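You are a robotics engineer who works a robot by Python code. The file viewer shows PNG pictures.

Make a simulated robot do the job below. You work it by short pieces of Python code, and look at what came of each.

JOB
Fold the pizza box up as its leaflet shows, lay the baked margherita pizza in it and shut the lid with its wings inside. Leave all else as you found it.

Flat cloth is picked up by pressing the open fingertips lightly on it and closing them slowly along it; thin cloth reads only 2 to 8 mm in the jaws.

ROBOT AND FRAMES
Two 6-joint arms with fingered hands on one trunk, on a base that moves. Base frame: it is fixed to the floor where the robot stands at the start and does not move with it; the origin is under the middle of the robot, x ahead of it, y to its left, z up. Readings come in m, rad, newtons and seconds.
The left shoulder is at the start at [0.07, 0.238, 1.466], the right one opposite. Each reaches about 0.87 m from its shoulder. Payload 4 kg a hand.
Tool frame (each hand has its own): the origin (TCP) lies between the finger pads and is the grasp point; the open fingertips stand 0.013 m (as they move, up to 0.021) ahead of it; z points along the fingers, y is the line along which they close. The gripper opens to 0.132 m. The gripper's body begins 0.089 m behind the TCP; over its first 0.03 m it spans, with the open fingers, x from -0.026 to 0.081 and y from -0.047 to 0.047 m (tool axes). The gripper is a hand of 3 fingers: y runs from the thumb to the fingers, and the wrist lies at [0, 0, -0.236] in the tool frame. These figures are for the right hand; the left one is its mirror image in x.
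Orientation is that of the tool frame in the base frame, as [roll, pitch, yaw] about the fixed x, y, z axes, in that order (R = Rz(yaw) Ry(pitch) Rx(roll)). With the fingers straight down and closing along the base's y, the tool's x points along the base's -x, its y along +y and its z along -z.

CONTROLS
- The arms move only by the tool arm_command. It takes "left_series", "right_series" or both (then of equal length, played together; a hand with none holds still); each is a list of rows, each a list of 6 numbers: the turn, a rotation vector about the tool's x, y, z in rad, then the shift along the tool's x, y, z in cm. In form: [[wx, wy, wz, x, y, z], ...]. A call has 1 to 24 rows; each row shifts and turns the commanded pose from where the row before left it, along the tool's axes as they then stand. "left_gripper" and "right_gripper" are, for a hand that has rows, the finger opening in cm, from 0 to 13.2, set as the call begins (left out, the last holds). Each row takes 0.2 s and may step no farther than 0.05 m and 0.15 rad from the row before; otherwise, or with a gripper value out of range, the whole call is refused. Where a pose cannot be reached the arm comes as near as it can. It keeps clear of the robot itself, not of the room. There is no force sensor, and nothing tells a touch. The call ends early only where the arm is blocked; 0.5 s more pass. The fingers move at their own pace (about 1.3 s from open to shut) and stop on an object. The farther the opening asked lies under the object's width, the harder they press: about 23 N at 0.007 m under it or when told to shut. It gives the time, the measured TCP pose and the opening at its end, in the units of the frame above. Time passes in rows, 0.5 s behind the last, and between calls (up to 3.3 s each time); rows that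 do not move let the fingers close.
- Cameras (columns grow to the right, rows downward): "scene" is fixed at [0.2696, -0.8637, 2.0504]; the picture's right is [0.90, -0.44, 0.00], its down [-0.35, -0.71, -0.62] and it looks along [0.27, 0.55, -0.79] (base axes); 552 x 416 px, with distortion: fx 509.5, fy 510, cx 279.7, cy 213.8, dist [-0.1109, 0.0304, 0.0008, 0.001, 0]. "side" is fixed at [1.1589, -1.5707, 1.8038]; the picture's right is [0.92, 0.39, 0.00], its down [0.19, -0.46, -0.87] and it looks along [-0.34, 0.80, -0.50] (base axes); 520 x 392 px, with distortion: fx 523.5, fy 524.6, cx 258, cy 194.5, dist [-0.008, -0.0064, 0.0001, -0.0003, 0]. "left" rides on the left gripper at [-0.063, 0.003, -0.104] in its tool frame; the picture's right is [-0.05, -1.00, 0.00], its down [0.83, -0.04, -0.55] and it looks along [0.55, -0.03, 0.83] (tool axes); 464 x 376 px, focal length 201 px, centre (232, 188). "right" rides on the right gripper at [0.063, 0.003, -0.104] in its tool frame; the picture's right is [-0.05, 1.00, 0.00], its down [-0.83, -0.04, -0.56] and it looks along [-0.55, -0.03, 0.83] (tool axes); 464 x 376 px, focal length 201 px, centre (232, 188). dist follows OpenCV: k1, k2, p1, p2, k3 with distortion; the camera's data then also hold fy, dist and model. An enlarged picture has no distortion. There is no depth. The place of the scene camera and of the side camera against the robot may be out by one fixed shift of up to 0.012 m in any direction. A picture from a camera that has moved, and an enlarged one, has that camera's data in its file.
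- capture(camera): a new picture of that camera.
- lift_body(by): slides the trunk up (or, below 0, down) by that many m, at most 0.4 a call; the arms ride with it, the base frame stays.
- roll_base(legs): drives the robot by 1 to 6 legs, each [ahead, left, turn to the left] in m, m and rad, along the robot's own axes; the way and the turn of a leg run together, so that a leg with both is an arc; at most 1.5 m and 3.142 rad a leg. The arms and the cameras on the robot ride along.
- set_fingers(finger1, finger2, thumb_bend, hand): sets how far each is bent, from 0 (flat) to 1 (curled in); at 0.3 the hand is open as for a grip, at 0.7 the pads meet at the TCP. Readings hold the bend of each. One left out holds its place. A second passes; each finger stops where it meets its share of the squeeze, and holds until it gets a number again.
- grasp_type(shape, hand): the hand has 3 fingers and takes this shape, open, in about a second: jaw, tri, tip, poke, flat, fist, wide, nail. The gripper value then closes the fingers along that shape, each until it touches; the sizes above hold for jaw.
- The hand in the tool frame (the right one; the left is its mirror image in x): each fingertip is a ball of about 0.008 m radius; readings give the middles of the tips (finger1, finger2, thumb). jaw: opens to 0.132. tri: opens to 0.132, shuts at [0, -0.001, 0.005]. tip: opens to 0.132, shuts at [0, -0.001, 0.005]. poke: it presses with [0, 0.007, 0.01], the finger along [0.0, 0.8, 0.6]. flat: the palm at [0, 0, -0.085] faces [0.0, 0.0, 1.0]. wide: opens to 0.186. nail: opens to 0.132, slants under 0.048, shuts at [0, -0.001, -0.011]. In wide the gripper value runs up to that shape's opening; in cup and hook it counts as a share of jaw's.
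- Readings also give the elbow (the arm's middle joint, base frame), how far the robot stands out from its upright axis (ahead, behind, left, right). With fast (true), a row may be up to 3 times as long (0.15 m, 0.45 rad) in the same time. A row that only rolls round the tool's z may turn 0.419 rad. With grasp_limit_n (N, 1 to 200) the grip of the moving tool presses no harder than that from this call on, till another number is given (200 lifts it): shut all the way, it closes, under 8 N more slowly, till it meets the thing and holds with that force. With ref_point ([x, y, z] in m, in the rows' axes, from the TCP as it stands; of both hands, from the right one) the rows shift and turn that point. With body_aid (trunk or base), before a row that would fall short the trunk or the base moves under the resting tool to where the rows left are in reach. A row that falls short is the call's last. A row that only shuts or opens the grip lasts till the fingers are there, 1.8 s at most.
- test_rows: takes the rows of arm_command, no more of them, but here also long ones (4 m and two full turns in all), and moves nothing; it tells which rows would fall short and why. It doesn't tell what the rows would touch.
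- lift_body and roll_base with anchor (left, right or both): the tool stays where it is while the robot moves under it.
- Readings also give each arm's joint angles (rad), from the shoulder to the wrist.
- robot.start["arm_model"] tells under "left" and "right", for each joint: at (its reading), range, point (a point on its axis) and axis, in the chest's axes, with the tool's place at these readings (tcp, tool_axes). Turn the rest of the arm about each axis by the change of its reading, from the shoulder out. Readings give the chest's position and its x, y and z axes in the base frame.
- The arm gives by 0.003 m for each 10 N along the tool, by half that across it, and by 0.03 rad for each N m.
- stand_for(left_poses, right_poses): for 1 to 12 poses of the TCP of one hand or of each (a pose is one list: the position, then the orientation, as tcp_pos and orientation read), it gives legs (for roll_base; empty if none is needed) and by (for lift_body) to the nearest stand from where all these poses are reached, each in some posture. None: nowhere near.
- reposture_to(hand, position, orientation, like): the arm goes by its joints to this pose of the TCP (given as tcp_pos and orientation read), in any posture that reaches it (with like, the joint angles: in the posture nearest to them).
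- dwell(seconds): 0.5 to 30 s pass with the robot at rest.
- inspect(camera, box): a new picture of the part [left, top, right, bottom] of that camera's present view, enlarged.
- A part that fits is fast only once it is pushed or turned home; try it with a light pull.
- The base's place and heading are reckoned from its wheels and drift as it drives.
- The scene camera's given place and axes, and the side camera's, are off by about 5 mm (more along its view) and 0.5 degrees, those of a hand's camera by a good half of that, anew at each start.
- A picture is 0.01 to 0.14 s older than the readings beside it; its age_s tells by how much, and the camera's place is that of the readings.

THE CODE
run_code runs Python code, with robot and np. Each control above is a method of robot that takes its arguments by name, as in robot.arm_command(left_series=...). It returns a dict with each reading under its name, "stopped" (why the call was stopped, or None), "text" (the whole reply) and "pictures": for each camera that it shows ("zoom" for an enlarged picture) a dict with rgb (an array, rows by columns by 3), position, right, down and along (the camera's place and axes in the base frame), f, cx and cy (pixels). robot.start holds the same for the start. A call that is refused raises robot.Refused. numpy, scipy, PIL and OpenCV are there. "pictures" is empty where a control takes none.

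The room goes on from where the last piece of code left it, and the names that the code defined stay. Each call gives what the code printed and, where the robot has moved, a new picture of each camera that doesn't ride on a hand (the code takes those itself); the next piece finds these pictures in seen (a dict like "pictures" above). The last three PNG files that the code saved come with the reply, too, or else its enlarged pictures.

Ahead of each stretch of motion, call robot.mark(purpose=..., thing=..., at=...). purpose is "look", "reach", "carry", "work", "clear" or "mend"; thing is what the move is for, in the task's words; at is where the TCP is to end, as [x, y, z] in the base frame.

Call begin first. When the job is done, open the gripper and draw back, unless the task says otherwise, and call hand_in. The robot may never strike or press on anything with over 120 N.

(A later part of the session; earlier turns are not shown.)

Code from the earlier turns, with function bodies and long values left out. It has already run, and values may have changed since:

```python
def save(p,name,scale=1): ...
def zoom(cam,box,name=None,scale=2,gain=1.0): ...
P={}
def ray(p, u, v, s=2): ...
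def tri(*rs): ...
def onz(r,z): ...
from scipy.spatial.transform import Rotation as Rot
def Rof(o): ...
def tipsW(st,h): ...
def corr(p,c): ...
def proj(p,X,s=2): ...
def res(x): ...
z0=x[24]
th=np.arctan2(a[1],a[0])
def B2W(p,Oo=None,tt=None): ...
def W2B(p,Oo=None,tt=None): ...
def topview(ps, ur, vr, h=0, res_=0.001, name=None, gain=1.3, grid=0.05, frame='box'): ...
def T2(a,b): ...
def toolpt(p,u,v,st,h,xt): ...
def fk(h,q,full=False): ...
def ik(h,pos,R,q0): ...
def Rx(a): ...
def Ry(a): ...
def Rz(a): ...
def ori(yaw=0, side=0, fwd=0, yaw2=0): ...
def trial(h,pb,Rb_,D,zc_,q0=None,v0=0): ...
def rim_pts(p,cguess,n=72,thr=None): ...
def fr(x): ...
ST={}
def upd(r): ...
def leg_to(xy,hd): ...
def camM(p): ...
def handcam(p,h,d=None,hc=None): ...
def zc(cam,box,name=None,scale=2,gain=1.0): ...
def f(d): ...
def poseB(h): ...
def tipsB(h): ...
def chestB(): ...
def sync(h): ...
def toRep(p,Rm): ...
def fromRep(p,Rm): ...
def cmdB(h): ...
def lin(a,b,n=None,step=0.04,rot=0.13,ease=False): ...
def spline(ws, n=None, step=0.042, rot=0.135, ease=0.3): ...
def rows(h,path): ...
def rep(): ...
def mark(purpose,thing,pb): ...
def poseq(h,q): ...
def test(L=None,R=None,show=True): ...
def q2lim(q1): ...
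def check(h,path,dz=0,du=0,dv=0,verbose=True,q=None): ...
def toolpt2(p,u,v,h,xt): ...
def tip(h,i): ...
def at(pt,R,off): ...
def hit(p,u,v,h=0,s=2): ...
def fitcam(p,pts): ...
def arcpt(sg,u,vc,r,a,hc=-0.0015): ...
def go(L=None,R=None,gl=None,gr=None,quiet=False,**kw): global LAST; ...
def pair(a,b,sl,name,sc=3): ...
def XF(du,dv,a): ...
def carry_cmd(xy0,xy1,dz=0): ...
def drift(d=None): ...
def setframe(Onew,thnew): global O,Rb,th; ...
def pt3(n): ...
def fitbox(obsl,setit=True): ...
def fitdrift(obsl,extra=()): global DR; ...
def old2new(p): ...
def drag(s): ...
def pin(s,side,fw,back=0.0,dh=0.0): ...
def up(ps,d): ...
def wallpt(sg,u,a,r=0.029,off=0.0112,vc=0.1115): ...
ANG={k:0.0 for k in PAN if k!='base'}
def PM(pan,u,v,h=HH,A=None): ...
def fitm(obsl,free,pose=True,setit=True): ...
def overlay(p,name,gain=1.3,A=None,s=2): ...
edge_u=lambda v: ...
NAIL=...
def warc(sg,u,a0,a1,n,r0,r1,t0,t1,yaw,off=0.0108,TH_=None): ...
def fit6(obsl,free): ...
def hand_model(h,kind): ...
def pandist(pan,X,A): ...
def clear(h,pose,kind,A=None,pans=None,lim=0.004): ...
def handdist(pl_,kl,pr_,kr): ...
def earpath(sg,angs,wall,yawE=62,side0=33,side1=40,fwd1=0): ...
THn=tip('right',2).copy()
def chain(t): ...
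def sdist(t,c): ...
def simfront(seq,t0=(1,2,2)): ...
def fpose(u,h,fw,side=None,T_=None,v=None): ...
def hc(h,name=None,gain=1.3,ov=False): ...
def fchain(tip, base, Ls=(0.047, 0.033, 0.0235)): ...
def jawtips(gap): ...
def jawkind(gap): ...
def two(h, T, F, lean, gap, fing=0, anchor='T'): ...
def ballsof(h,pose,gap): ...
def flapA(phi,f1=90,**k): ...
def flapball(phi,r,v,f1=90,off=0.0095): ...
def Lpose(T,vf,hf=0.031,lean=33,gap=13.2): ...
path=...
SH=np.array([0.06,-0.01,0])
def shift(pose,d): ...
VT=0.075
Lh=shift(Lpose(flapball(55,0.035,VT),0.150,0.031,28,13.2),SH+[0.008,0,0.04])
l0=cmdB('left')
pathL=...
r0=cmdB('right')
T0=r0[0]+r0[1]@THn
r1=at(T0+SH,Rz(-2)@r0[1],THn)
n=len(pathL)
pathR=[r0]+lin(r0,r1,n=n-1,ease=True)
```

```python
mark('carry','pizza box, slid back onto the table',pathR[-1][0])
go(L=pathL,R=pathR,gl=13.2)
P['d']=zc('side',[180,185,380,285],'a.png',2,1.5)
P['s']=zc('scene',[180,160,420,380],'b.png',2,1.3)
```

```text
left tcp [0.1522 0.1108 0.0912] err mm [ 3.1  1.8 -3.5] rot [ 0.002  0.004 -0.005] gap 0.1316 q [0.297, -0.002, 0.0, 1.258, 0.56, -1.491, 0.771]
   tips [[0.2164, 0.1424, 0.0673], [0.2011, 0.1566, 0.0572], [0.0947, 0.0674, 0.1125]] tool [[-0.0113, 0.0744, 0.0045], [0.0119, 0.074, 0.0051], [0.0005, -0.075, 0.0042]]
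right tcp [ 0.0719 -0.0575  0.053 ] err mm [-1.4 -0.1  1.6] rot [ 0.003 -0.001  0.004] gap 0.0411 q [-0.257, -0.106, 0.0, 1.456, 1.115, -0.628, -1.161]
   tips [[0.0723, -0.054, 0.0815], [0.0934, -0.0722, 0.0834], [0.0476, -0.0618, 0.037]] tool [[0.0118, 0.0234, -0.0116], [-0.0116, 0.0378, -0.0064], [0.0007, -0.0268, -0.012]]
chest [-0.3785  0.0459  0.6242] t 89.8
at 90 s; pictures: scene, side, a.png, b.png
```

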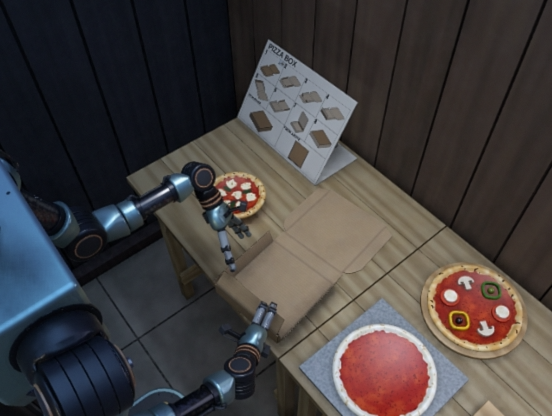

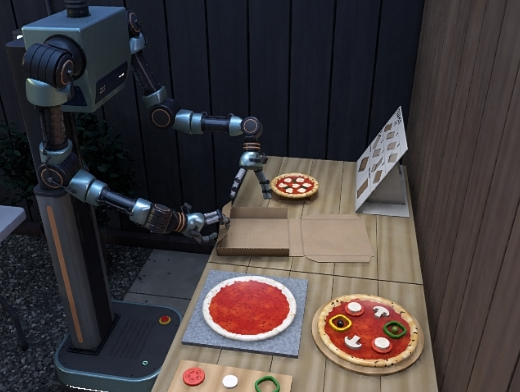

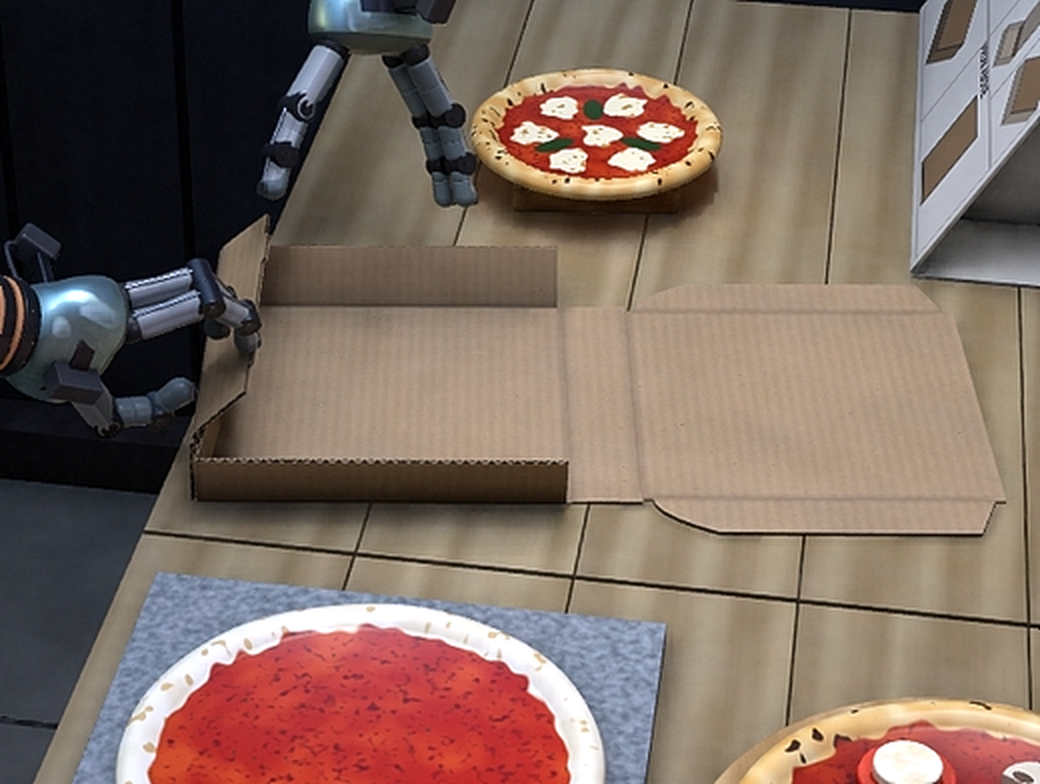

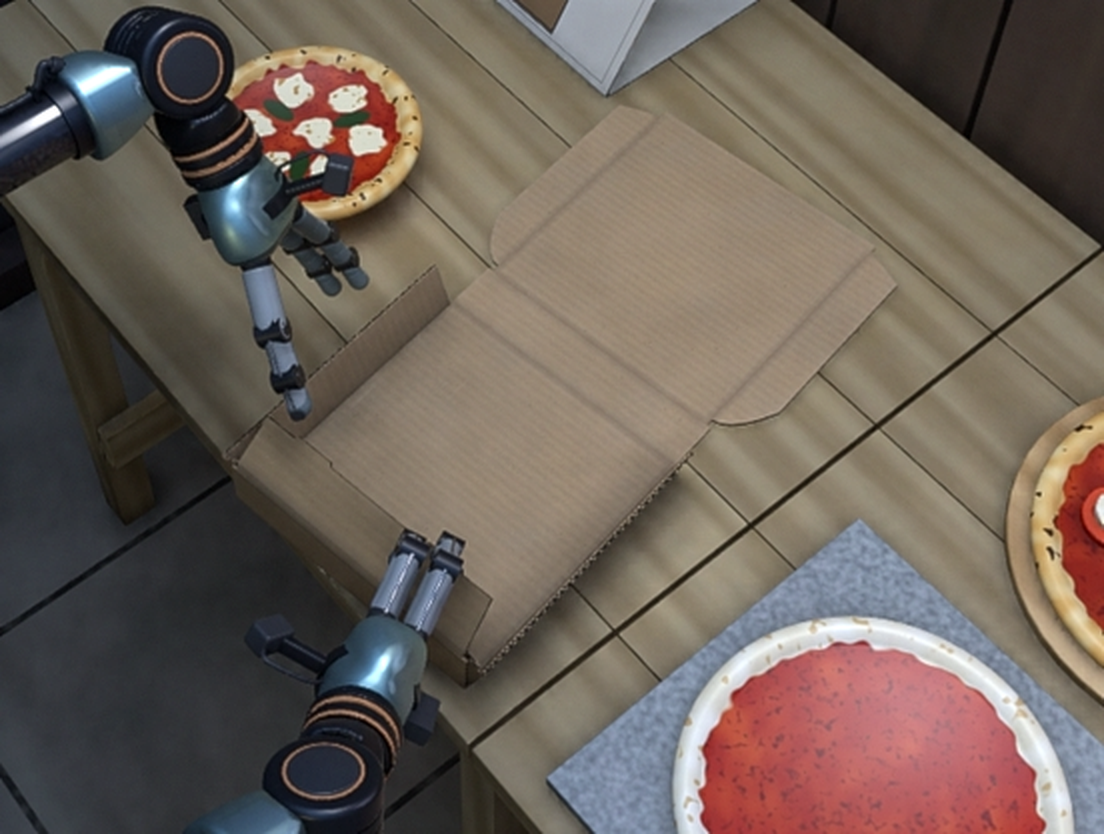

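```python
setframe(B2W(SH),th+np.radians(2))
ANG.update(f1=90,f2=22,f3=30,eR=103,eL=103)
P['l']=hc('left','c.png',1.3)
fitm([(P['d'],('gR',0.4767,-0.1417),982,533),(P['d'],('lid',0.4965,-0.1075),1004,501),(P['d'],('wR',0.2267,-0.1542),567,463),(P['d'],('wR',0,-0.1542),193,459),(P['d'],('wL',0.2267,0.1542),556,248),
      (P['d'],('f3',-0.0935,0.1056),269,215),(P['d'],('f3',-0.0935,-0.1056),245,393),
      (P['s'],('gR',0.4767,-0.1417),896,287),(P['s'],('gL',0.4767,0.1417),620,105),(P['s'],('wL',0.2267,0.1542),435,265),(P['s'],('wL',0,0.1542),226,457),(P['s'],('f3',-0.0935,-0.1056),492,597),(P['s'],('f3',-0.0935,0.1056),268,418),
      (P['s'],('f1',-0.0467,-0.1123),466,655),(P['s'],('f1',-0.0467,0.1123),233,461)],['f1','f2','f3','wR','wL'])
sync('left'); rep()
overlay(P['s'],'a.png'); overlay(P['l'],'b.png'); P['r']=hc('right','c.png',1.5,True)
print('leaf',W2B(np.array((0.831,0.049,z0))),'pizza',W2B(np.array((0.578,0.095,z0))),'edge',[edge_u(v) for v in(-0.11,0,0.11)],np.degrees(th))
```

```text
box moved [ 0.     -0.0019  0.    ] 0.78 {'f1': 94.5, 'f2': -22.4, 'f3': 70.2, 'wR': 69.0, 'wL': 75.5} res [-0.4  1.5  0.9 -0.   0.9 -0.4 -0.2  0.4  1.1 -0.4  0.6  0.6  1.6 -1.  -1.  -1.  -1.4  0.7  1.6  1.6 -2.3 -0.1 -2.3  1.8 -0.3 -1.   0.5  1.6  1.3
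  0.3]
left tcp [0.098  0.1182 0.0912] err mm [0. 0. 0.] rot [ 0. -0. -0.] gap 0.1316 q [0.297, -0.002, 0.0, 1.258, 0.56, -1.491, 0.771]
   tips [[0.1636, 0.1465, 0.0673], [0.149, 0.1615, 0.0572], [0.0384, 0.0776, 0.1125]] tool [[-0.0113, 0.0744, 0.0045], [0.0119, 0.074, 0.0051], [0.0005, -0.075, 0.0042]]
right tcp [ 0.0096 -0.046   0.053 ] err mm [-1.4 -0.   1.6] rot [ 0.003 -0.001  0.004] gap 0.0411 q [-0.257, -0.106, 0.0, 1.456, 1.115, -0.628, -1.161]
   tips [[0.0102, -0.0426, 0.0815], [0.0304, -0.0618, 0.0834], [-0.0149, -0.0492, 0.037]] tool [[0.0118, 0.0234, -0.0116], [-0.0116, 0.0378, -0.0064], [0.0007, -0.0268, -0.012]]
chest [-0.4353  0.079   0.6242] t 89.8
leaf [0.4767 0.1564 0.    ] pizza [0.2598 0.2944 0.    ] edge [np.float64(-0.024612141725271333), np.float64(-0.007419526966219288), np.float64(0.009773087792832758)] 22.165133989245206
at 90 s; pictures: a.png, b.png, c.png
```

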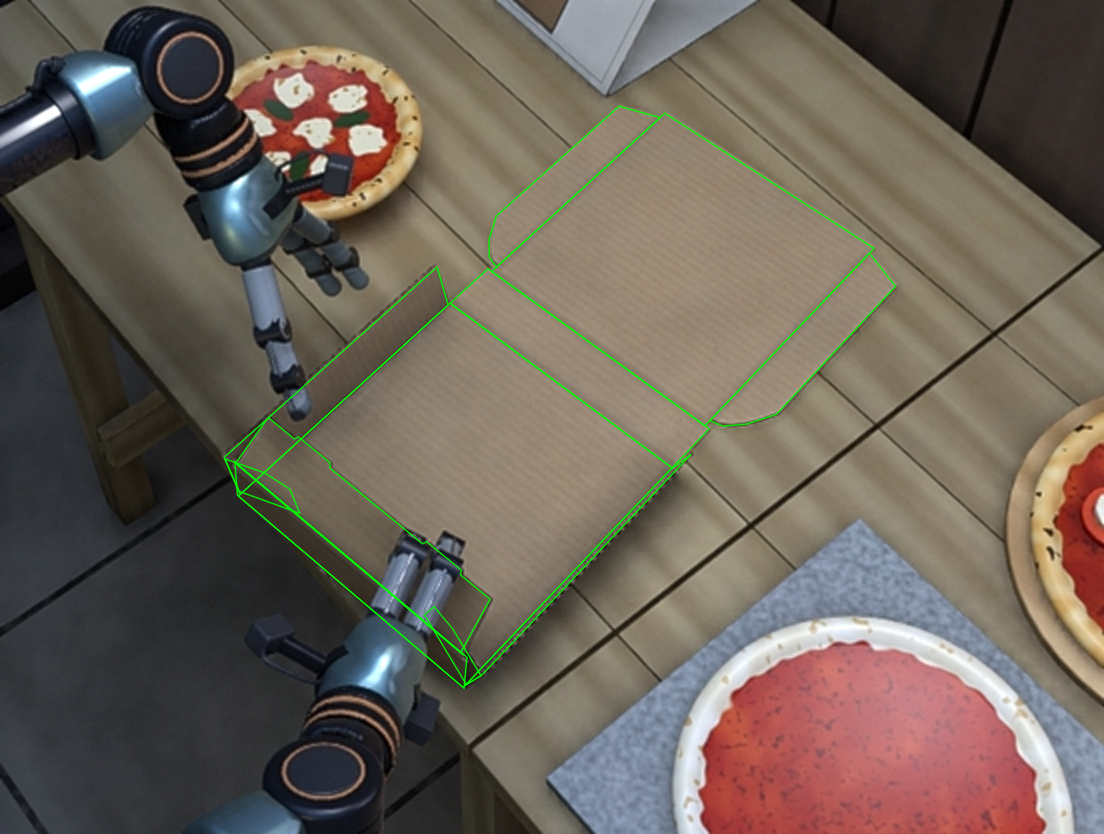

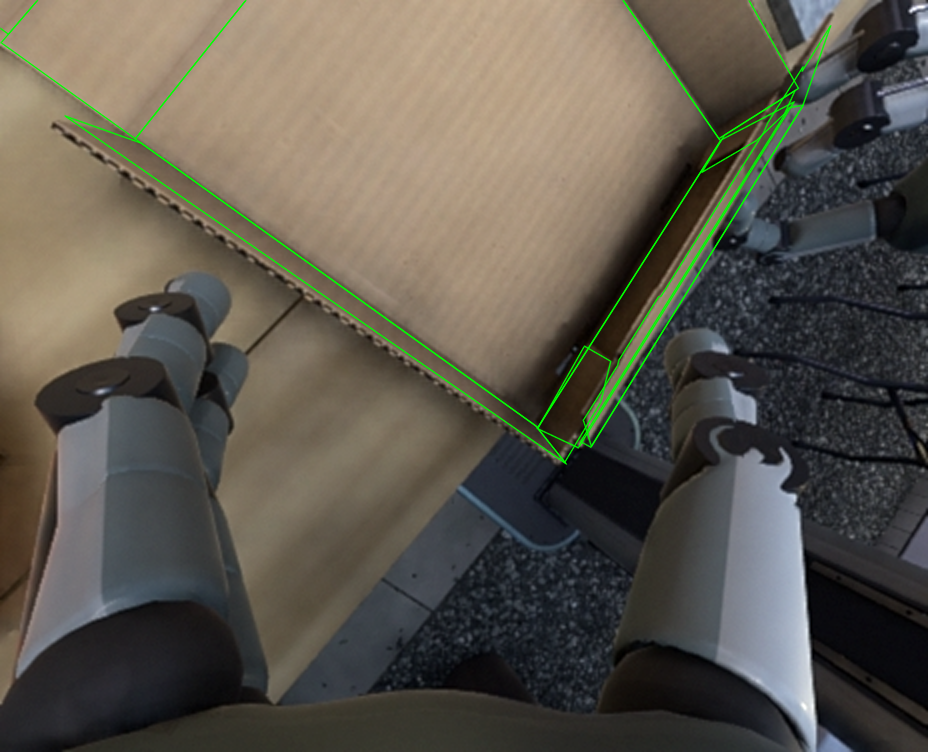

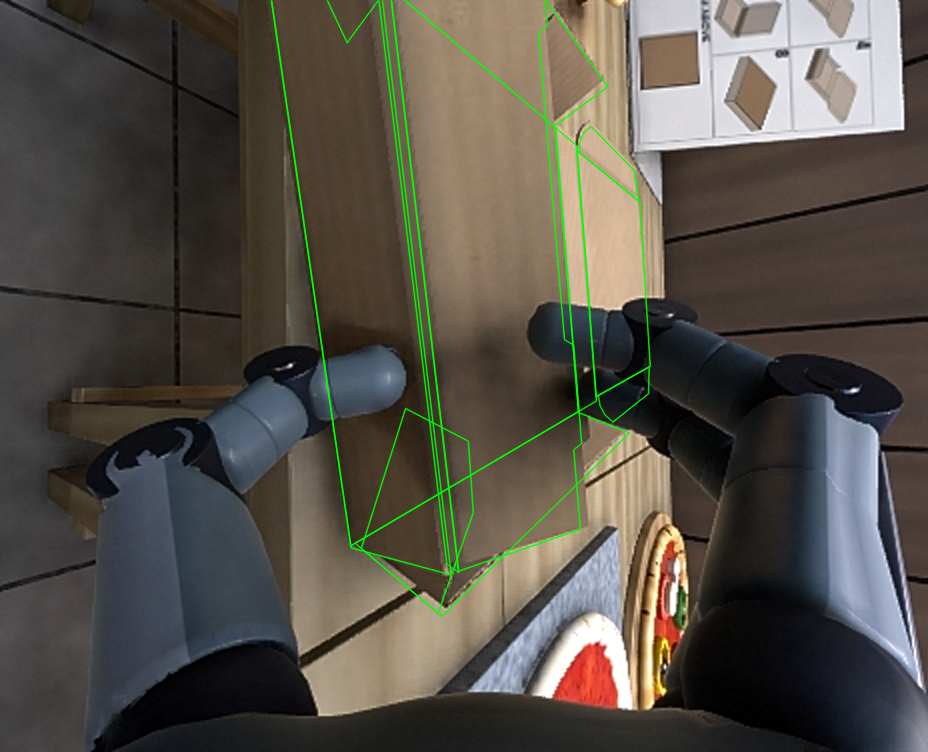

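```python
ANG.update(f1=90,f2=22,f3=30,wL=72,wR=70)
mark('reach','inner flap and left side wall',Lpose(flapball(55,0.035,VT),0.14,0.031,28,13.2)[0])
r=upd(robot.grasp_type(shape='wide',hand='left')); rep(); print(ST['left_bend'])
P['d']=zc('side',[190,130,310,250],'a.png',2,1.5)
```

```text
left tcp [0.0976 0.1182 0.0913] err mm [-0.4  0.1  0.1] rot [ 0. -0. -0.] gap 0.1856 q [0.295, -0.002, 0.0, 1.264, 0.56, -1.492, 0.771]
   tips [[0.1848, 0.1682, 0.0727], [0.17, 0.1848, 0.0628], [0.018, 0.0742, 0.1378]] tool [[-0.0123, 0.1009, -0.0117], [0.012, 0.101, -0.0121], [-0.0001, -0.101, -0.0151]]
right tcp [ 0.0097 -0.046   0.0528] err mm [-1.3  0.   1.4] rot [ 0.002 -0.002  0.003] gap 0.0411 q [-0.257, -0.106, 0.0, 1.454, 1.119, -0.628, -1.164]
   tips [[0.0103, -0.0425, 0.0813], [0.0314, -0.0624, 0.0836], [-0.0153, -0.0508, 0.0376]] tool [[0.0118, 0.0234, -0.0116], [-0.0124, 0.0387, -0.0062], [-0.0003, -0.0264, -0.0136]]
chest [-0.435   0.0789  0.6242] t 90.7
[0.03, 0.03, 0.0]
at 91 s; pictures: scene, side, a.png
```

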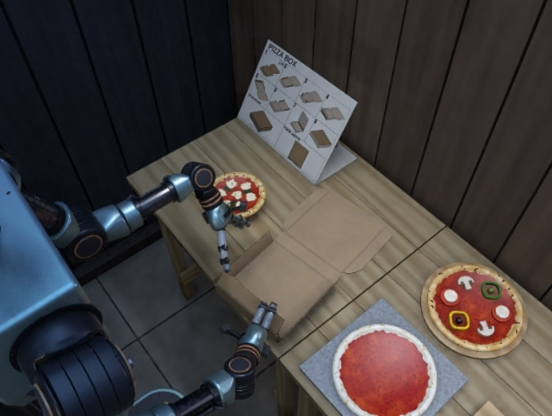

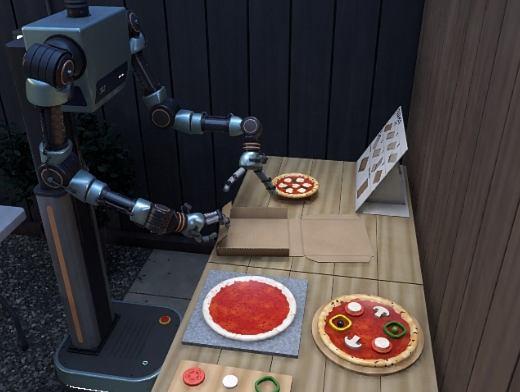

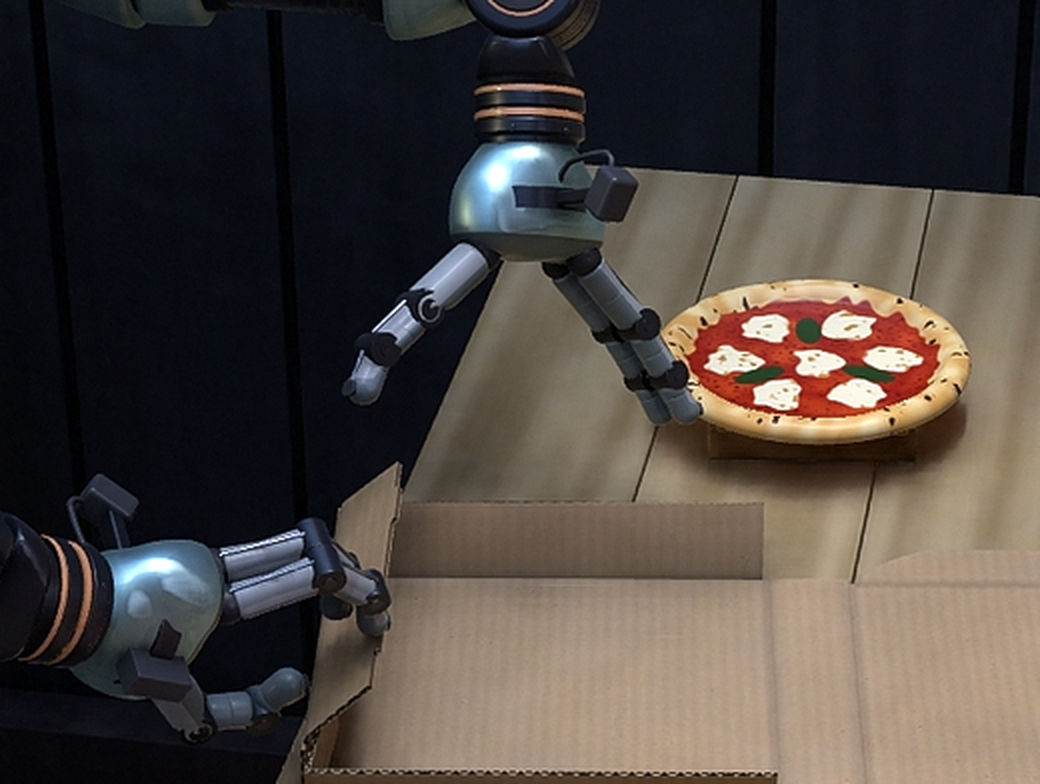

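```python
def jawtips(gap):
    y=np.interp(gap,[0,8.5,13.2,18.56],[0.0085,0.0505,0.0745,0.101]); z=np.interp(gap,[0,5,8.5,13.2,15.5,18.56],[0.0045,0.006,0.0057,0.0046,-0.0015,-0.013]); return y,z
GL=15.5; VT=0.072
L1=Lpose(flapball(57,0.036,VT,off=0.0095),0.140,0.031,28,GL)
L0=Lpose(flapball(52,0.036,VT,off=0.025),0.146,0.047,28,GL)
path=spline([cmdB('left'),L0,L1],step=0.012,rot=0.1)
for a in path: print(np.round(ballsof('left',a,GL),3).tolist(),clear('left',a,jawkind(GL),lim=0.005))
check('left',path)
go(L=path,gl=GL)
P['d']=zc('side',[190,170,310,270],'a.png',2,1.5)
P['l']=hc('left','b.png',1.3)
P['s']=zc('scene',[200,240,340,360],'c.png',2,1.5)
```

```text
[[0.167, 0.152, 0.062], [0.152, 0.169, 0.052], [0.022, 0.074, 0.112]] {}
[[0.163, 0.149, 0.054], [0.149, 0.166, 0.044], [0.016, 0.073, 0.1]] {}
[[0.163, 0.146, 0.046], [0.15, 0.163, 0.036], [0.014, 0.072, 0.089]] {}
[[0.169, 0.142, 0.037], [0.156, 0.16, 0.027], [0.018, 0.072, 0.081]] {'f3:th.tip': 4.5}
[[0.178, 0.14, 0.031], [0.165, 0.157, 0.021], [0.026, 0.072, 0.076]] {'f3:th.2': -3.2, 'f3:th.tip': -4.9}
left 5 err 0.0000 margin 0.37 chest 0.141 elbow 1.05 q [ 0.35 -0.02  0.    1.05  0.53 -1.36  0.6 ]
left tcp [0.0974 0.1086 0.0523] err mm [-1.6 -1.1  3. ] rot [-0.001  0.003 -0.001] gap 0.1513 q [0.337, -0.023, 0.0, 1.08, 0.534, -1.375, 0.611]
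   tips [[0.1737, 0.1371, 0.0334], [0.161, 0.1536, 0.0236], [0.0254, 0.0711, 0.0783]] tool [[-0.0117, 0.0828, 0.0], [0.0112, 0.0823, 0.0], [-0.0002, -0.0852, -0.0014]]
right tcp [ 0.0109 -0.0471  0.053 ] err mm [-0.1 -1.1  1.6] rot [0.003 0.001 0.006] gap 0.0415 q [-0.255, -0.106, 0.0, 1.452, 1.119, -0.628, -1.162]
   tips [[0.0114, -0.044, 0.0822], [0.0301, -0.0641, 0.0837], [-0.0142, -0.0519, 0.0379]] tool [[0.0118, 0.0239, -0.0122], [-0.012, 0.0372, -0.0084], [-0.0003, -0.0264, -0.0136]]
chest [-0.4361  0.0804  0.6246] t 92.2
at 93 s; pictures: scene, side, a.png, b.png, c.png
```

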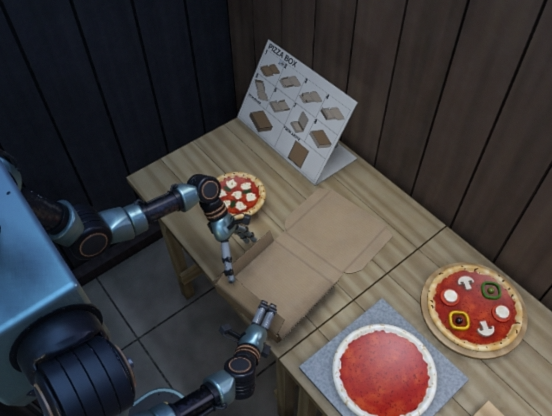

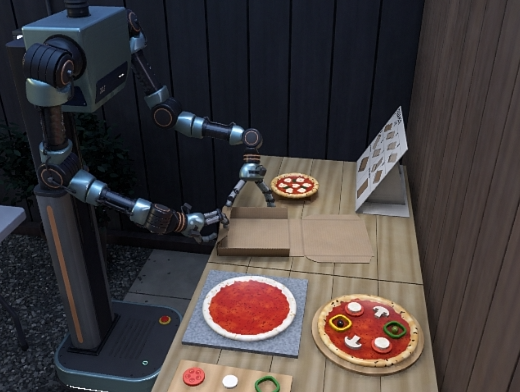

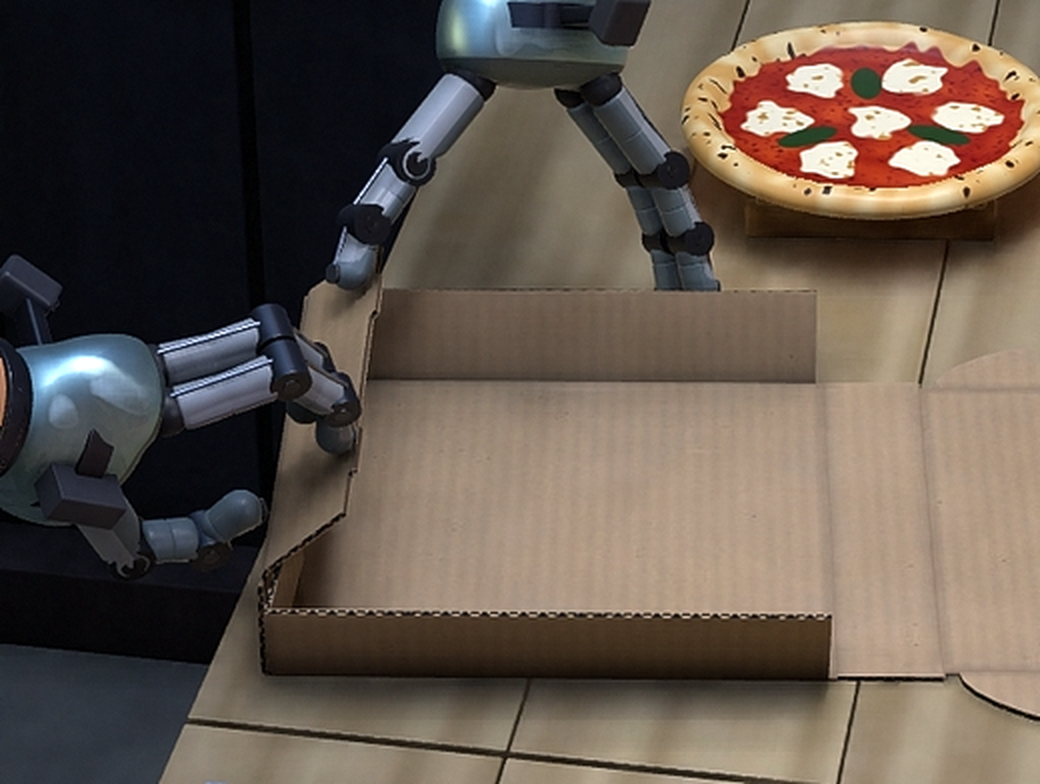

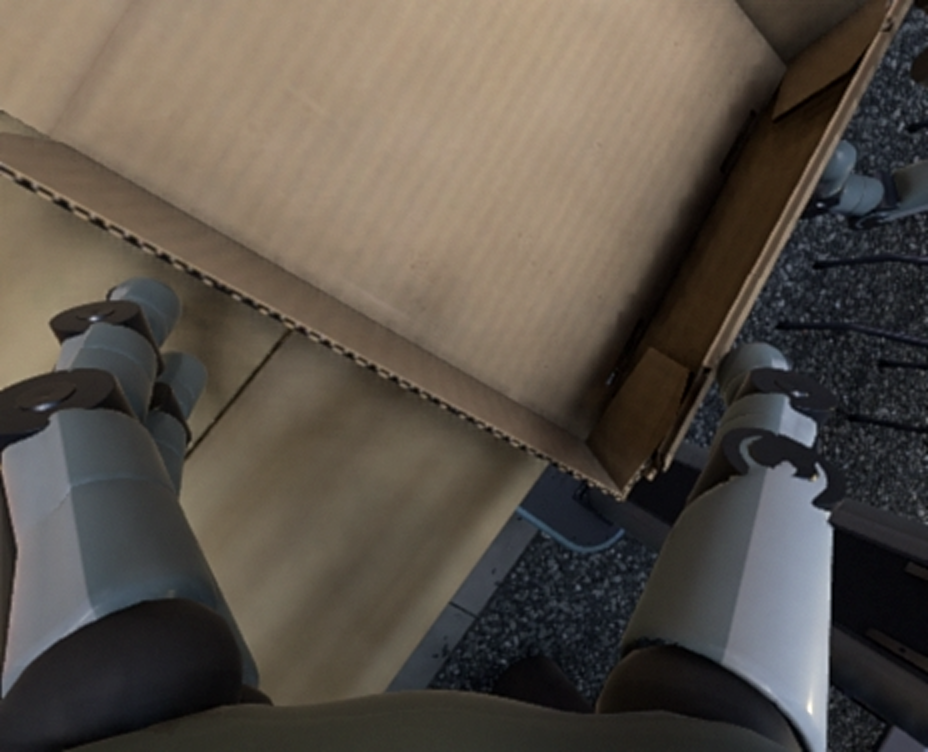

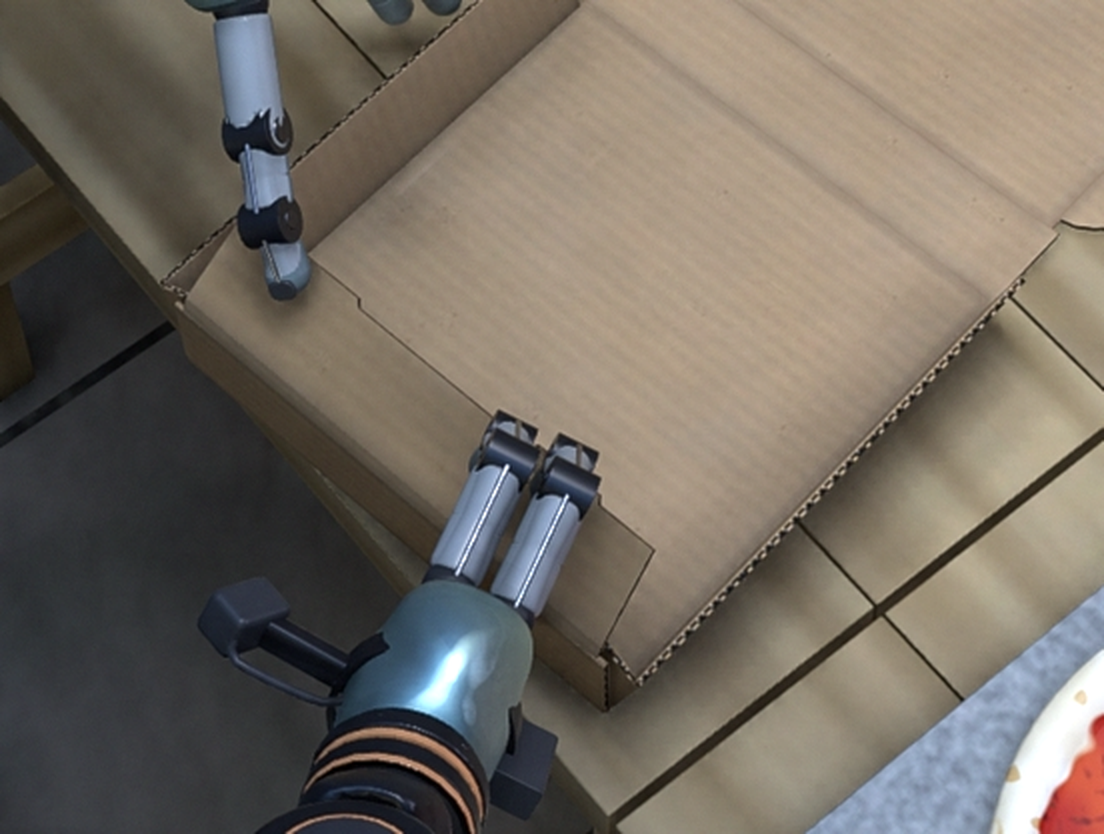

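```python
ANG.update(flapA(57)); ANG.update(eR=104,eL=102)
def rp(u,v,h,pitch,yaw2,side=-33): return at((u,v,h),ori(-90,side,pitch,yaw2),THn)
r0=cmdB('right'); print(r0[0]+r0[1]@THn, Rot.from_matrix(r0[1]@ori(-90,-33,55,-6.8).T).as_rotvec())
ws=[r0,rp(-0.013,-0.058,0.034,66,-14),rp(-0.013,-0.074,0.034,64,-36),rp(-0.013,-0.086,0.034,44,-58),rp(-0.012,-0.090,0.034,18,-66),rp(-0.0115,-0.090,0.033,-4,-64)]
pathR=spline(ws,step=0.03,rot=0.13)
NT=NAIL['right']
for a in pathR: print(np.round(a[0]+NT@a[1].T,3).tolist(),clear('right',a,'nail4',lim=0.005))
check('right',pathR); test(R=pathR)
```

```text
[-0.0145 -0.0494  0.033 ] [0.     0.     0.0004]
[[0.012, -0.046, 0.086], [0.019, -0.067, 0.08], [-0.014, -0.053, 0.035]] {'f1:th.tip': 1.8, 'f2:th.tip': 3.6}
[[0.008, -0.051, 0.088], [0.015, -0.073, 0.084], [-0.013, -0.057, 0.035]] {'f1:th.2': 4.9, 'f1:th.tip': 1.0, 'f2:th.tip': 2.9}
[[0.008, -0.057, 0.088], [0.012, -0.08, 0.084], [-0.013, -0.061, 0.035]] {'f1:th.2': 4.8, 'f1:th.tip': 1.0, 'f2:th.tip': 3.0}
[[0.009, -0.066, 0.088], [0.01, -0.089, 0.083], [-0.013, -0.067, 0.035]] {'f1:th.2': 4.9, 'f1:th.tip': 1.1, 'f2:th.tip': 3.1}
[[0.01, -0.075, 0.088], [0.008, -0.098, 0.083], [-0.013, -0.073, 0.035]] {'f1:th.2': 4.6, 'f1:th.tip': 0.8, 'f2:th.tip': 2.9}
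[[0.011, -0.085, 0.087], [0.007, -0.107, 0.081], [-0.013, -0.077, 0.036]] {'f1:th.2': 4.9, 'f1:th.tip': 1.2, 'f2:th.tip': 2.9}
[[0.013, -0.095, 0.085], [0.006, -0.116, 0.078], [-0.014, -0.081, 0.036]] {'f1:th.tip': 1.5, 'f2:th.tip': 3.1}
[[0.015, -0.105, 0.081], [0.005, -0.124, 0.073], [-0.013, -0.084, 0.035]] {'f1:th.2': 4.9, 'f1:th.tip': 1.3, 'f2:th.tip': 3.1}
[[0.016, -0.113, 0.077], [0.004, -0.131, 0.069], [-0.013, -0.086, 0.035]] {'f1:th.2': 4.0, 'f1:th.tip': 0.6, 'f2:th.tip': 2.6}
[[0.017, -0.12, 0.072], [0.004, -0.137, 0.062], [-0.013, -0.088, 0.035]] {'f1:th.2': 4.1, 'f1:th.tip': 0.6, 'f2:th.tip': 2.6}
[[0.018, -0.127, 0.066], [0.003, -0.142, 0.055], [-0.013, -0.09, 0.035]] {'f1:th.2': 3.8, 'f1:th.tip': 0.4, 'f2:th.tip': 2.4}
[[0.019, -0.132, 0.059], [0.003, -0.145, 0.048], [-0.012, -0.091, 0.035]] {'f1:th.2': 3.0, 'f1:th.tip': -0.2, 'f2:th.2': 4.8, 'f2:th.tip': 2.1}
[[0.02, -0.135, 0.053], [0.003, -0.147, 0.041], [-0.012, -0.091, 0.035]] {'f1:th.2': 2.6, 'f1:th.tip': -0.5, 'f2:th.2': 4.2, 'f2:th.tip': 1.9}
[[0.021, -0.137, 0.046], [0.004, -0.147, 0.034], [-0.012, -0.091, 0.034]] {'wR:f1.tip': 3.6, 'f1:th.2': 2.6, 'f1:th.tip': -0.6, 'f2:th.2': 4.0, 'f2:th.tip': 2.0}
[[0.022, -0.137, 0.04], [0.005, -0.147, 0.028], [-0.011, -0.091, 0.034]] {'wR:f1.tip': 1.7, 'f1:th.2': 2.3, 'f1:th.tip': -0.8, 'f2:th.2': 3.7, 'f2:th.tip': 2.0}
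[[0.023, -0.137, 0.034], [0.005, -0.145, 0.022], [-0.011, -0.091, 0.033]] {'wR:f1.tip': 2.0, 'f1:th.2': 1.8, 'f1:th.tip': -1.2, 'f2:th.2': 3.3, 'f2:th.tip': 2.0}
right 16 err 0.0667 margin 0.00 chest -0.207 elbow 1.39 q [-0.14 -0.32  0.    1.52  2.86  0.92 -2.07]
right hand would fall short: row 4, 5, 6, 7, 8, 9, 10, 11, 12, 13, 14, 15, 16 (row 4: the arm would meet the robot's body; short by 0.007 m and 0.105 rad; another posture of the arm reaches the last pose; with body_aid the robot looks for a place from which the rows are in reach)
at 93 s; pictures: scene, side
```

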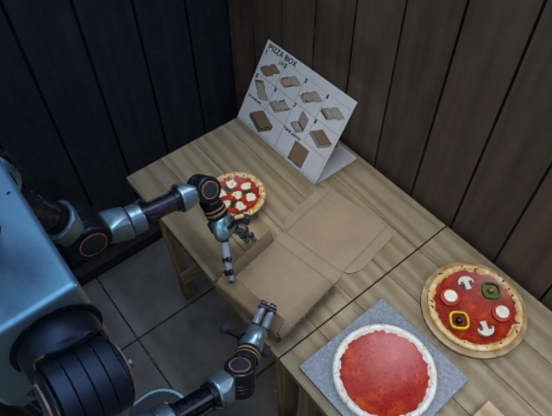

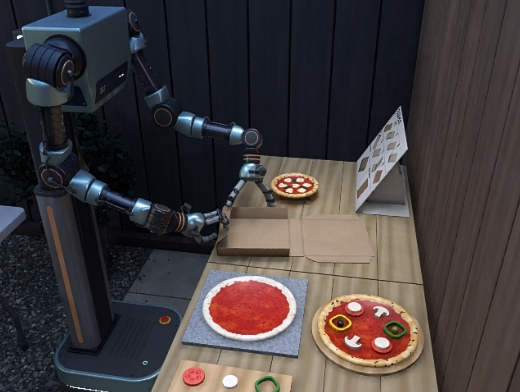

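```python
Rend=ori(-90,-42,-7,-62)
def slerp(R0,R1,t): return Rot.from_rotvec(Rot.from_matrix(R1@R0.T).as_rotvec()*t).as_matrix()@R0
ws=[r0,rp(-0.0135,-0.055,0.034,63,-9,-35),at((-0.013,-0.074,0.034),Ry(-10)@slerp(r0[1],Rend,0.4),THn),at((-0.0125,-0.090,0.034),Rz(-6)@Ry(-8)@slerp(r0[1],Rend,0.72),THn),at((-0.0115,-0.092,0.033),Rend,THn)]
pathR=spline(ws,step=0.03,rot=0.13)
for a in pathR: print(np.round(a[0]+NT@a[1].T,3).tolist(),clear('right',a,'nail4',lim=0.003),np.round(a[0]-0.236*a[1][:,2],2))
check('right',pathR); test(R=pathR)
```

```text
[[0.011, -0.046, 0.087], [0.019, -0.067, 0.081], [-0.014, -0.053, 0.035]] {'f1:th.tip': 1.7} [-0.18 -0.16  0.15]
[[0.011, -0.053, 0.087], [0.018, -0.074, 0.081], [-0.014, -0.057, 0.035]] {'f1:th.tip': 1.7} [-0.18 -0.16  0.15]
[[0.014, -0.063, 0.086], [0.02, -0.084, 0.077], [-0.014, -0.061, 0.036]] {'f1:th.tip': 1.8} [-0.18 -0.16  0.15]
[[0.018, -0.074, 0.083], [0.022, -0.095, 0.072], [-0.013, -0.066, 0.035]] {'f1:th.tip': 1.1, 'f3:f2.2': 2.3, 'f3:f2.tip': -1.7} [-0.18 -0.17  0.15]
[[0.022, -0.086, 0.078], [0.023, -0.106, 0.066], [-0.013, -0.072, 0.035]] {'f1:th.tip': 0.4, 'f2:th.tip': 2.6, 'f3:f2.2': -3.2, 'f3:f2.tip': -7.4} [-0.17 -0.17  0.16]
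[[0.023, -0.098, 0.074], [0.022, -0.116, 0.06], [-0.013, -0.077, 0.035]] {'f1:th.tip': 0.5, 'f2:th.tip': 2.7, 'f3:f1.tip': 0.6, 'f3:f2.tip': -0.1} [-0.17 -0.18  0.16]
[[0.024, -0.111, 0.069], [0.02, -0.127, 0.054], [-0.013, -0.083, 0.035]] {'f1:th.tip': 0.7, 'f2:th.tip': 2.8, 'f3:f1.2': 2.6, 'f3:f1.tip': -2.4} [-0.17 -0.18  0.16]
[[0.024, -0.122, 0.064], [0.017, -0.136, 0.047], [-0.013, -0.089, 0.035]] {'f1:th.tip': 0.5, 'f2:th.tip': 2.7} [-0.17 -0.18  0.17]
[[0.024, -0.129, 0.058], [0.014, -0.142, 0.041], [-0.012, -0.091, 0.035]] {'f1:th.tip': 0.0, 'f2:th.tip': 2.4} [-0.17 -0.18  0.17]
[[0.024, -0.132, 0.052], [0.013, -0.144, 0.035], [-0.012, -0.091, 0.035]] {'f1:th.tip': -0.0, 'f2:th.tip': 2.2} [-0.15 -0.19  0.18]
[[0.024, -0.135, 0.045], [0.011, -0.145, 0.029], [-0.012, -0.092, 0.035]] {'wR:f1.tip': 1.7, 'f1:th.tip': -0.2, 'f2:th.tip': 2.1} [-0.14 -0.19  0.19]
[[0.024, -0.137, 0.038], [0.009, -0.145, 0.023], [-0.012, -0.093, 0.034]] {'wR:f1.tip': 1.4, 'f1:th.2': 2.9, 'f1:th.tip': -0.7, 'f2:th.tip': 2.1} [-0.13 -0.2   0.19]
[[0.024, -0.138, 0.033], [0.008, -0.145, 0.018], [-0.011, -0.093, 0.033]] {'f1:th.2': 2.2, 'f1:th.tip': -1.2, 'f2:th.tip': 2.2} [-0.12 -0.21  0.19]
right 13 err 0.0000 margin 0.31 chest 0.079 elbow 1.38 q [-0.13  0.01  0.    1.45  0.68 -0.85  0.66]
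every row is in reach
at 93 s; pictures: scene, side
```

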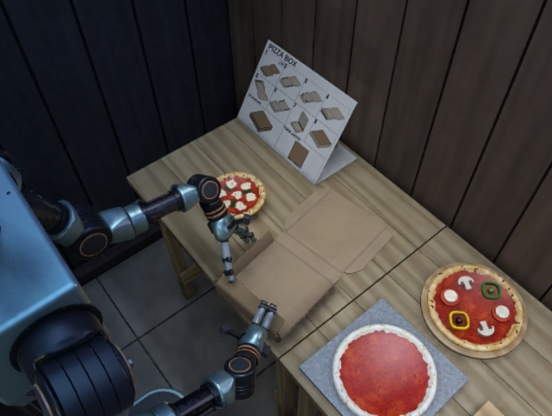

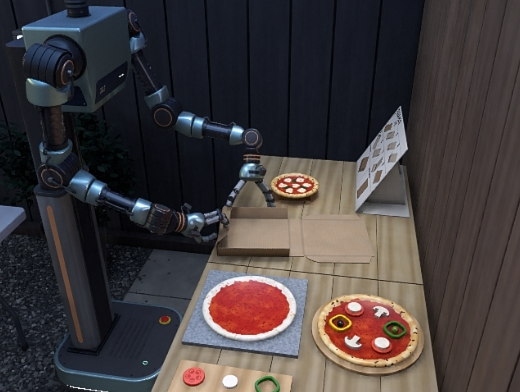

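```python
ws=[r0,rp(-0.0135,-0.056,0.034,65,-8,-35),at((-0.013,-0.080,0.034),Ry(-17)@slerp(r0[1],Rend,0.3),THn),at((-0.0125,-0.093,0.034),Rz(-4)@Ry(-20)@slerp(r0[1],Rend,0.62),THn),at((-0.012,-0.093,0.033),Rz(-3)@Ry(-6)@slerp(r0[1],Rend,0.88),THn),at((-0.0115,-0.092,0.033),Rend,THn)]
pathR=spline(ws,step=0.03,rot=0.14)
for a in pathR: print(np.round(a[0]+NT@a[1].T,3).tolist(),clear('right',a,'nail4',lim=0.003),np.round(a[0]-0.236*a[1][:,2],2))
check('right',pathR); test(R=pathR)
```

```text
[[0.01, -0.045, 0.087], [0.019, -0.066, 0.081], [-0.014, -0.052, 0.035]] {'f1:th.tip': 2.0} [-0.18 -0.16  0.15]
[[0.007, -0.051, 0.088], [0.016, -0.072, 0.083], [-0.014, -0.057, 0.035]] {'f1:th.tip': 1.3} [-0.18 -0.16  0.14]
[[0.01, -0.065, 0.087], [0.017, -0.085, 0.08], [-0.014, -0.064, 0.035]] {'f1:th.tip': 1.4} [-0.19 -0.17  0.14]
[[0.013, -0.082, 0.086], [0.018, -0.102, 0.076], [-0.013, -0.075, 0.035]] {'f1:th.tip': 0.7, 'f2:th.tip': 2.9} [-0.19 -0.18  0.13]
[[0.015, -0.097, 0.083], [0.018, -0.116, 0.071], [-0.013, -0.083, 0.035]] {'f1:th.tip': 0.6, 'f2:th.tip': 2.8} [-0.19 -0.18  0.13]
[[0.016, -0.109, 0.08], [0.017, -0.128, 0.065], [-0.013, -0.089, 0.035]] {'f1:th.tip': 0.7, 'f2:th.tip': 2.8} [-0.19 -0.19  0.13]
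[[0.018, -0.12, 0.075], [0.016, -0.137, 0.059], [-0.013, -0.093, 0.035]] {'f1:th.tip': 0.4, 'f2:th.tip': 2.6} [-0.19 -0.19  0.14]
[[0.019, -0.127, 0.07], [0.015, -0.142, 0.052], [-0.012, -0.094, 0.035]] {'f1:th.tip': 0.2, 'f2:th.tip': 2.4} [-0.19 -0.18  0.14]
[[0.021, -0.13, 0.063], [0.015, -0.144, 0.046], [-0.013, -0.094, 0.035]] {'f1:th.tip': 0.4, 'f2:th.tip': 2.7} [-0.18 -0.19  0.15]
[[0.023, -0.134, 0.056], [0.014, -0.146, 0.039], [-0.013, -0.094, 0.034]] {'f1:th.tip': 0.3, 'f2:th.tip': 2.9} [-0.17 -0.19  0.17]
[[0.024, -0.136, 0.049], [0.013, -0.146, 0.032], [-0.012, -0.094, 0.034]] {'f1:th.tip': -0.1, 'f2:th.tip': 2.8} [-0.16 -0.19  0.17]
[[0.024, -0.137, 0.043], [0.011, -0.147, 0.026], [-0.012, -0.094, 0.033]] {'wR:f1.tip': 2.9, 'f1:th.tip': -0.7, 'f2:th.tip': 2.5} [-0.15 -0.2   0.18]
[[0.024, -0.138, 0.037], [0.01, -0.146, 0.022], [-0.011, -0.093, 0.033]] {'wR:f1.tip': 2.6, 'f1:th.2': 2.6, 'f1:th.tip': -1.0, 'f2:th.tip': 2.3} [-0.13 -0.2   0.19]
[[0.024, -0.138, 0.033], [0.008, -0.145, 0.018], [-0.011, -0.093, 0.033]] {'f1:th.2': 2.2, 'f1:th.tip': -1.2, 'f2:th.tip': 2.2} [-0.12 -0.21  0.19]
right 14 err 0.0000 margin 0.31 chest 0.080 elbow 1.33 q [-0.13  0.01  0.    1.45  0.68 -0.85  0.66]
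every row is in reach
at 93 s; pictures: scene, side
```

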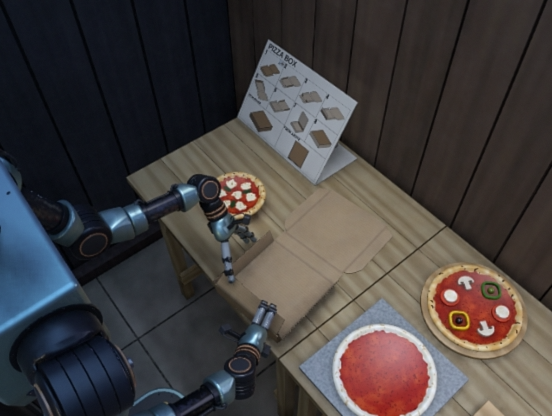

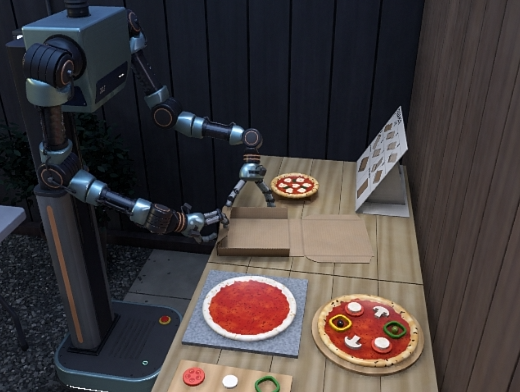

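```python
def two2(h,T,F,lean,t,f):
    m=-1 if h=='left' else 1; t=np.array(t);f=np.array(f);T=np.array(T,float)
    d=np.array(F,float)-T; d/=np.linalg.norm(d); e=(f-t)/np.linalg.norm(f-t)
    zb=np.array([0,0,-1.]); zb-=d*(zb@d); zb/=np.linalg.norm(zb); zt=np.array([0,0,1.]); zt-=e*(zt@e); zt/=np.linalg.norm(zt)
    zb=Rot.from_rotvec(d*np.radians(lean)*m).apply(zb)
    R=np.c_[d,zb,np.cross(d,zb)]@np.c_[e,zt,np.cross(e,zt)].T
    return (T-R@t,R)
LT=np.array([[-0.0119,0.0828,0.0],[0.0117,0.0826,0.0],[0,-0.0852,-0.0014]])
def Lp(T,vf,hf=0.031,lean=28):
    D=np.linalg.norm(LT[0]-LT[2]); du=np.sqrt(D**2-(vf-T[1])**2-(hf-T[2])**2)
    return two2('left',T,(T[0]+du,vf,hf),lean,LT[2],LT[0])
l0=cmdB('left'); TL=l0[0]+l0[1]@LT[2]; print(np.round(l0[0]+LT@l0[1].T,4))
l1=Lp(TL,0.1335,0.031); print(np.round(l1[0]+LT@l1[1].T,4))
mark('reach','front right corner of the pizza box',pathR[-1][0])
go(L=lin(l0,l1,2),R=pathR)
P['d']=zc('side',[190,170,310,270],'a.png',2,1.5)
P['l']=hc('left','b.png',1.3,True)
P['s']=zc('scene',[200,240,340,360],'c.png',2,1.5); overlay(P['s'],'c.png')
```

```text
[[0.1754 0.1382 0.0307]
 [0.1627 0.1553 0.0205]
 [0.0269 0.0723 0.0749]]
[[0.1775 0.1335 0.031 ]
 [0.1654 0.151  0.0208]
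 [0.0269 0.0723 0.0749]]
left tcp [0.0984 0.1075 0.0517] err mm [-1.8 -0.   2.3] rot [ 0.001  0.    -0.002] gap 0.1546 q [0.354, -0.028, 0.0, 1.058, 0.525, -1.386, 0.578]
   tips [[0.1777, 0.1349, 0.0335], [0.166, 0.1533, 0.024], [0.0237, 0.0726, 0.0795]] tool [[-0.0118, 0.085, -0.001], [0.0119, 0.0854, -0.0021], [-0.0002, -0.0869, -0.0034]]
right tcp [ 0.0084 -0.1137  0.0233] err mm [-0.2 -0.5  2.5] rot [0.002 0.    0.008] gap 0.0422 q [-0.143, 0.007, 0.0, 1.466, 0.677, -0.862, 0.656]
   tips [[0.0243, -0.1406, 0.0361], [0.0065, -0.147, 0.021], [-0.0122, -0.0919, 0.0358]] tool [[0.0119, 0.0294, -0.0116], [-0.0122, 0.0285, -0.0127], [0.0001, -0.0303, -0.0118]]
chest [-0.4363  0.0803  0.6246] t 96.1
at 96 s; pictures: scene, side, a.png, b.png, c.png
```

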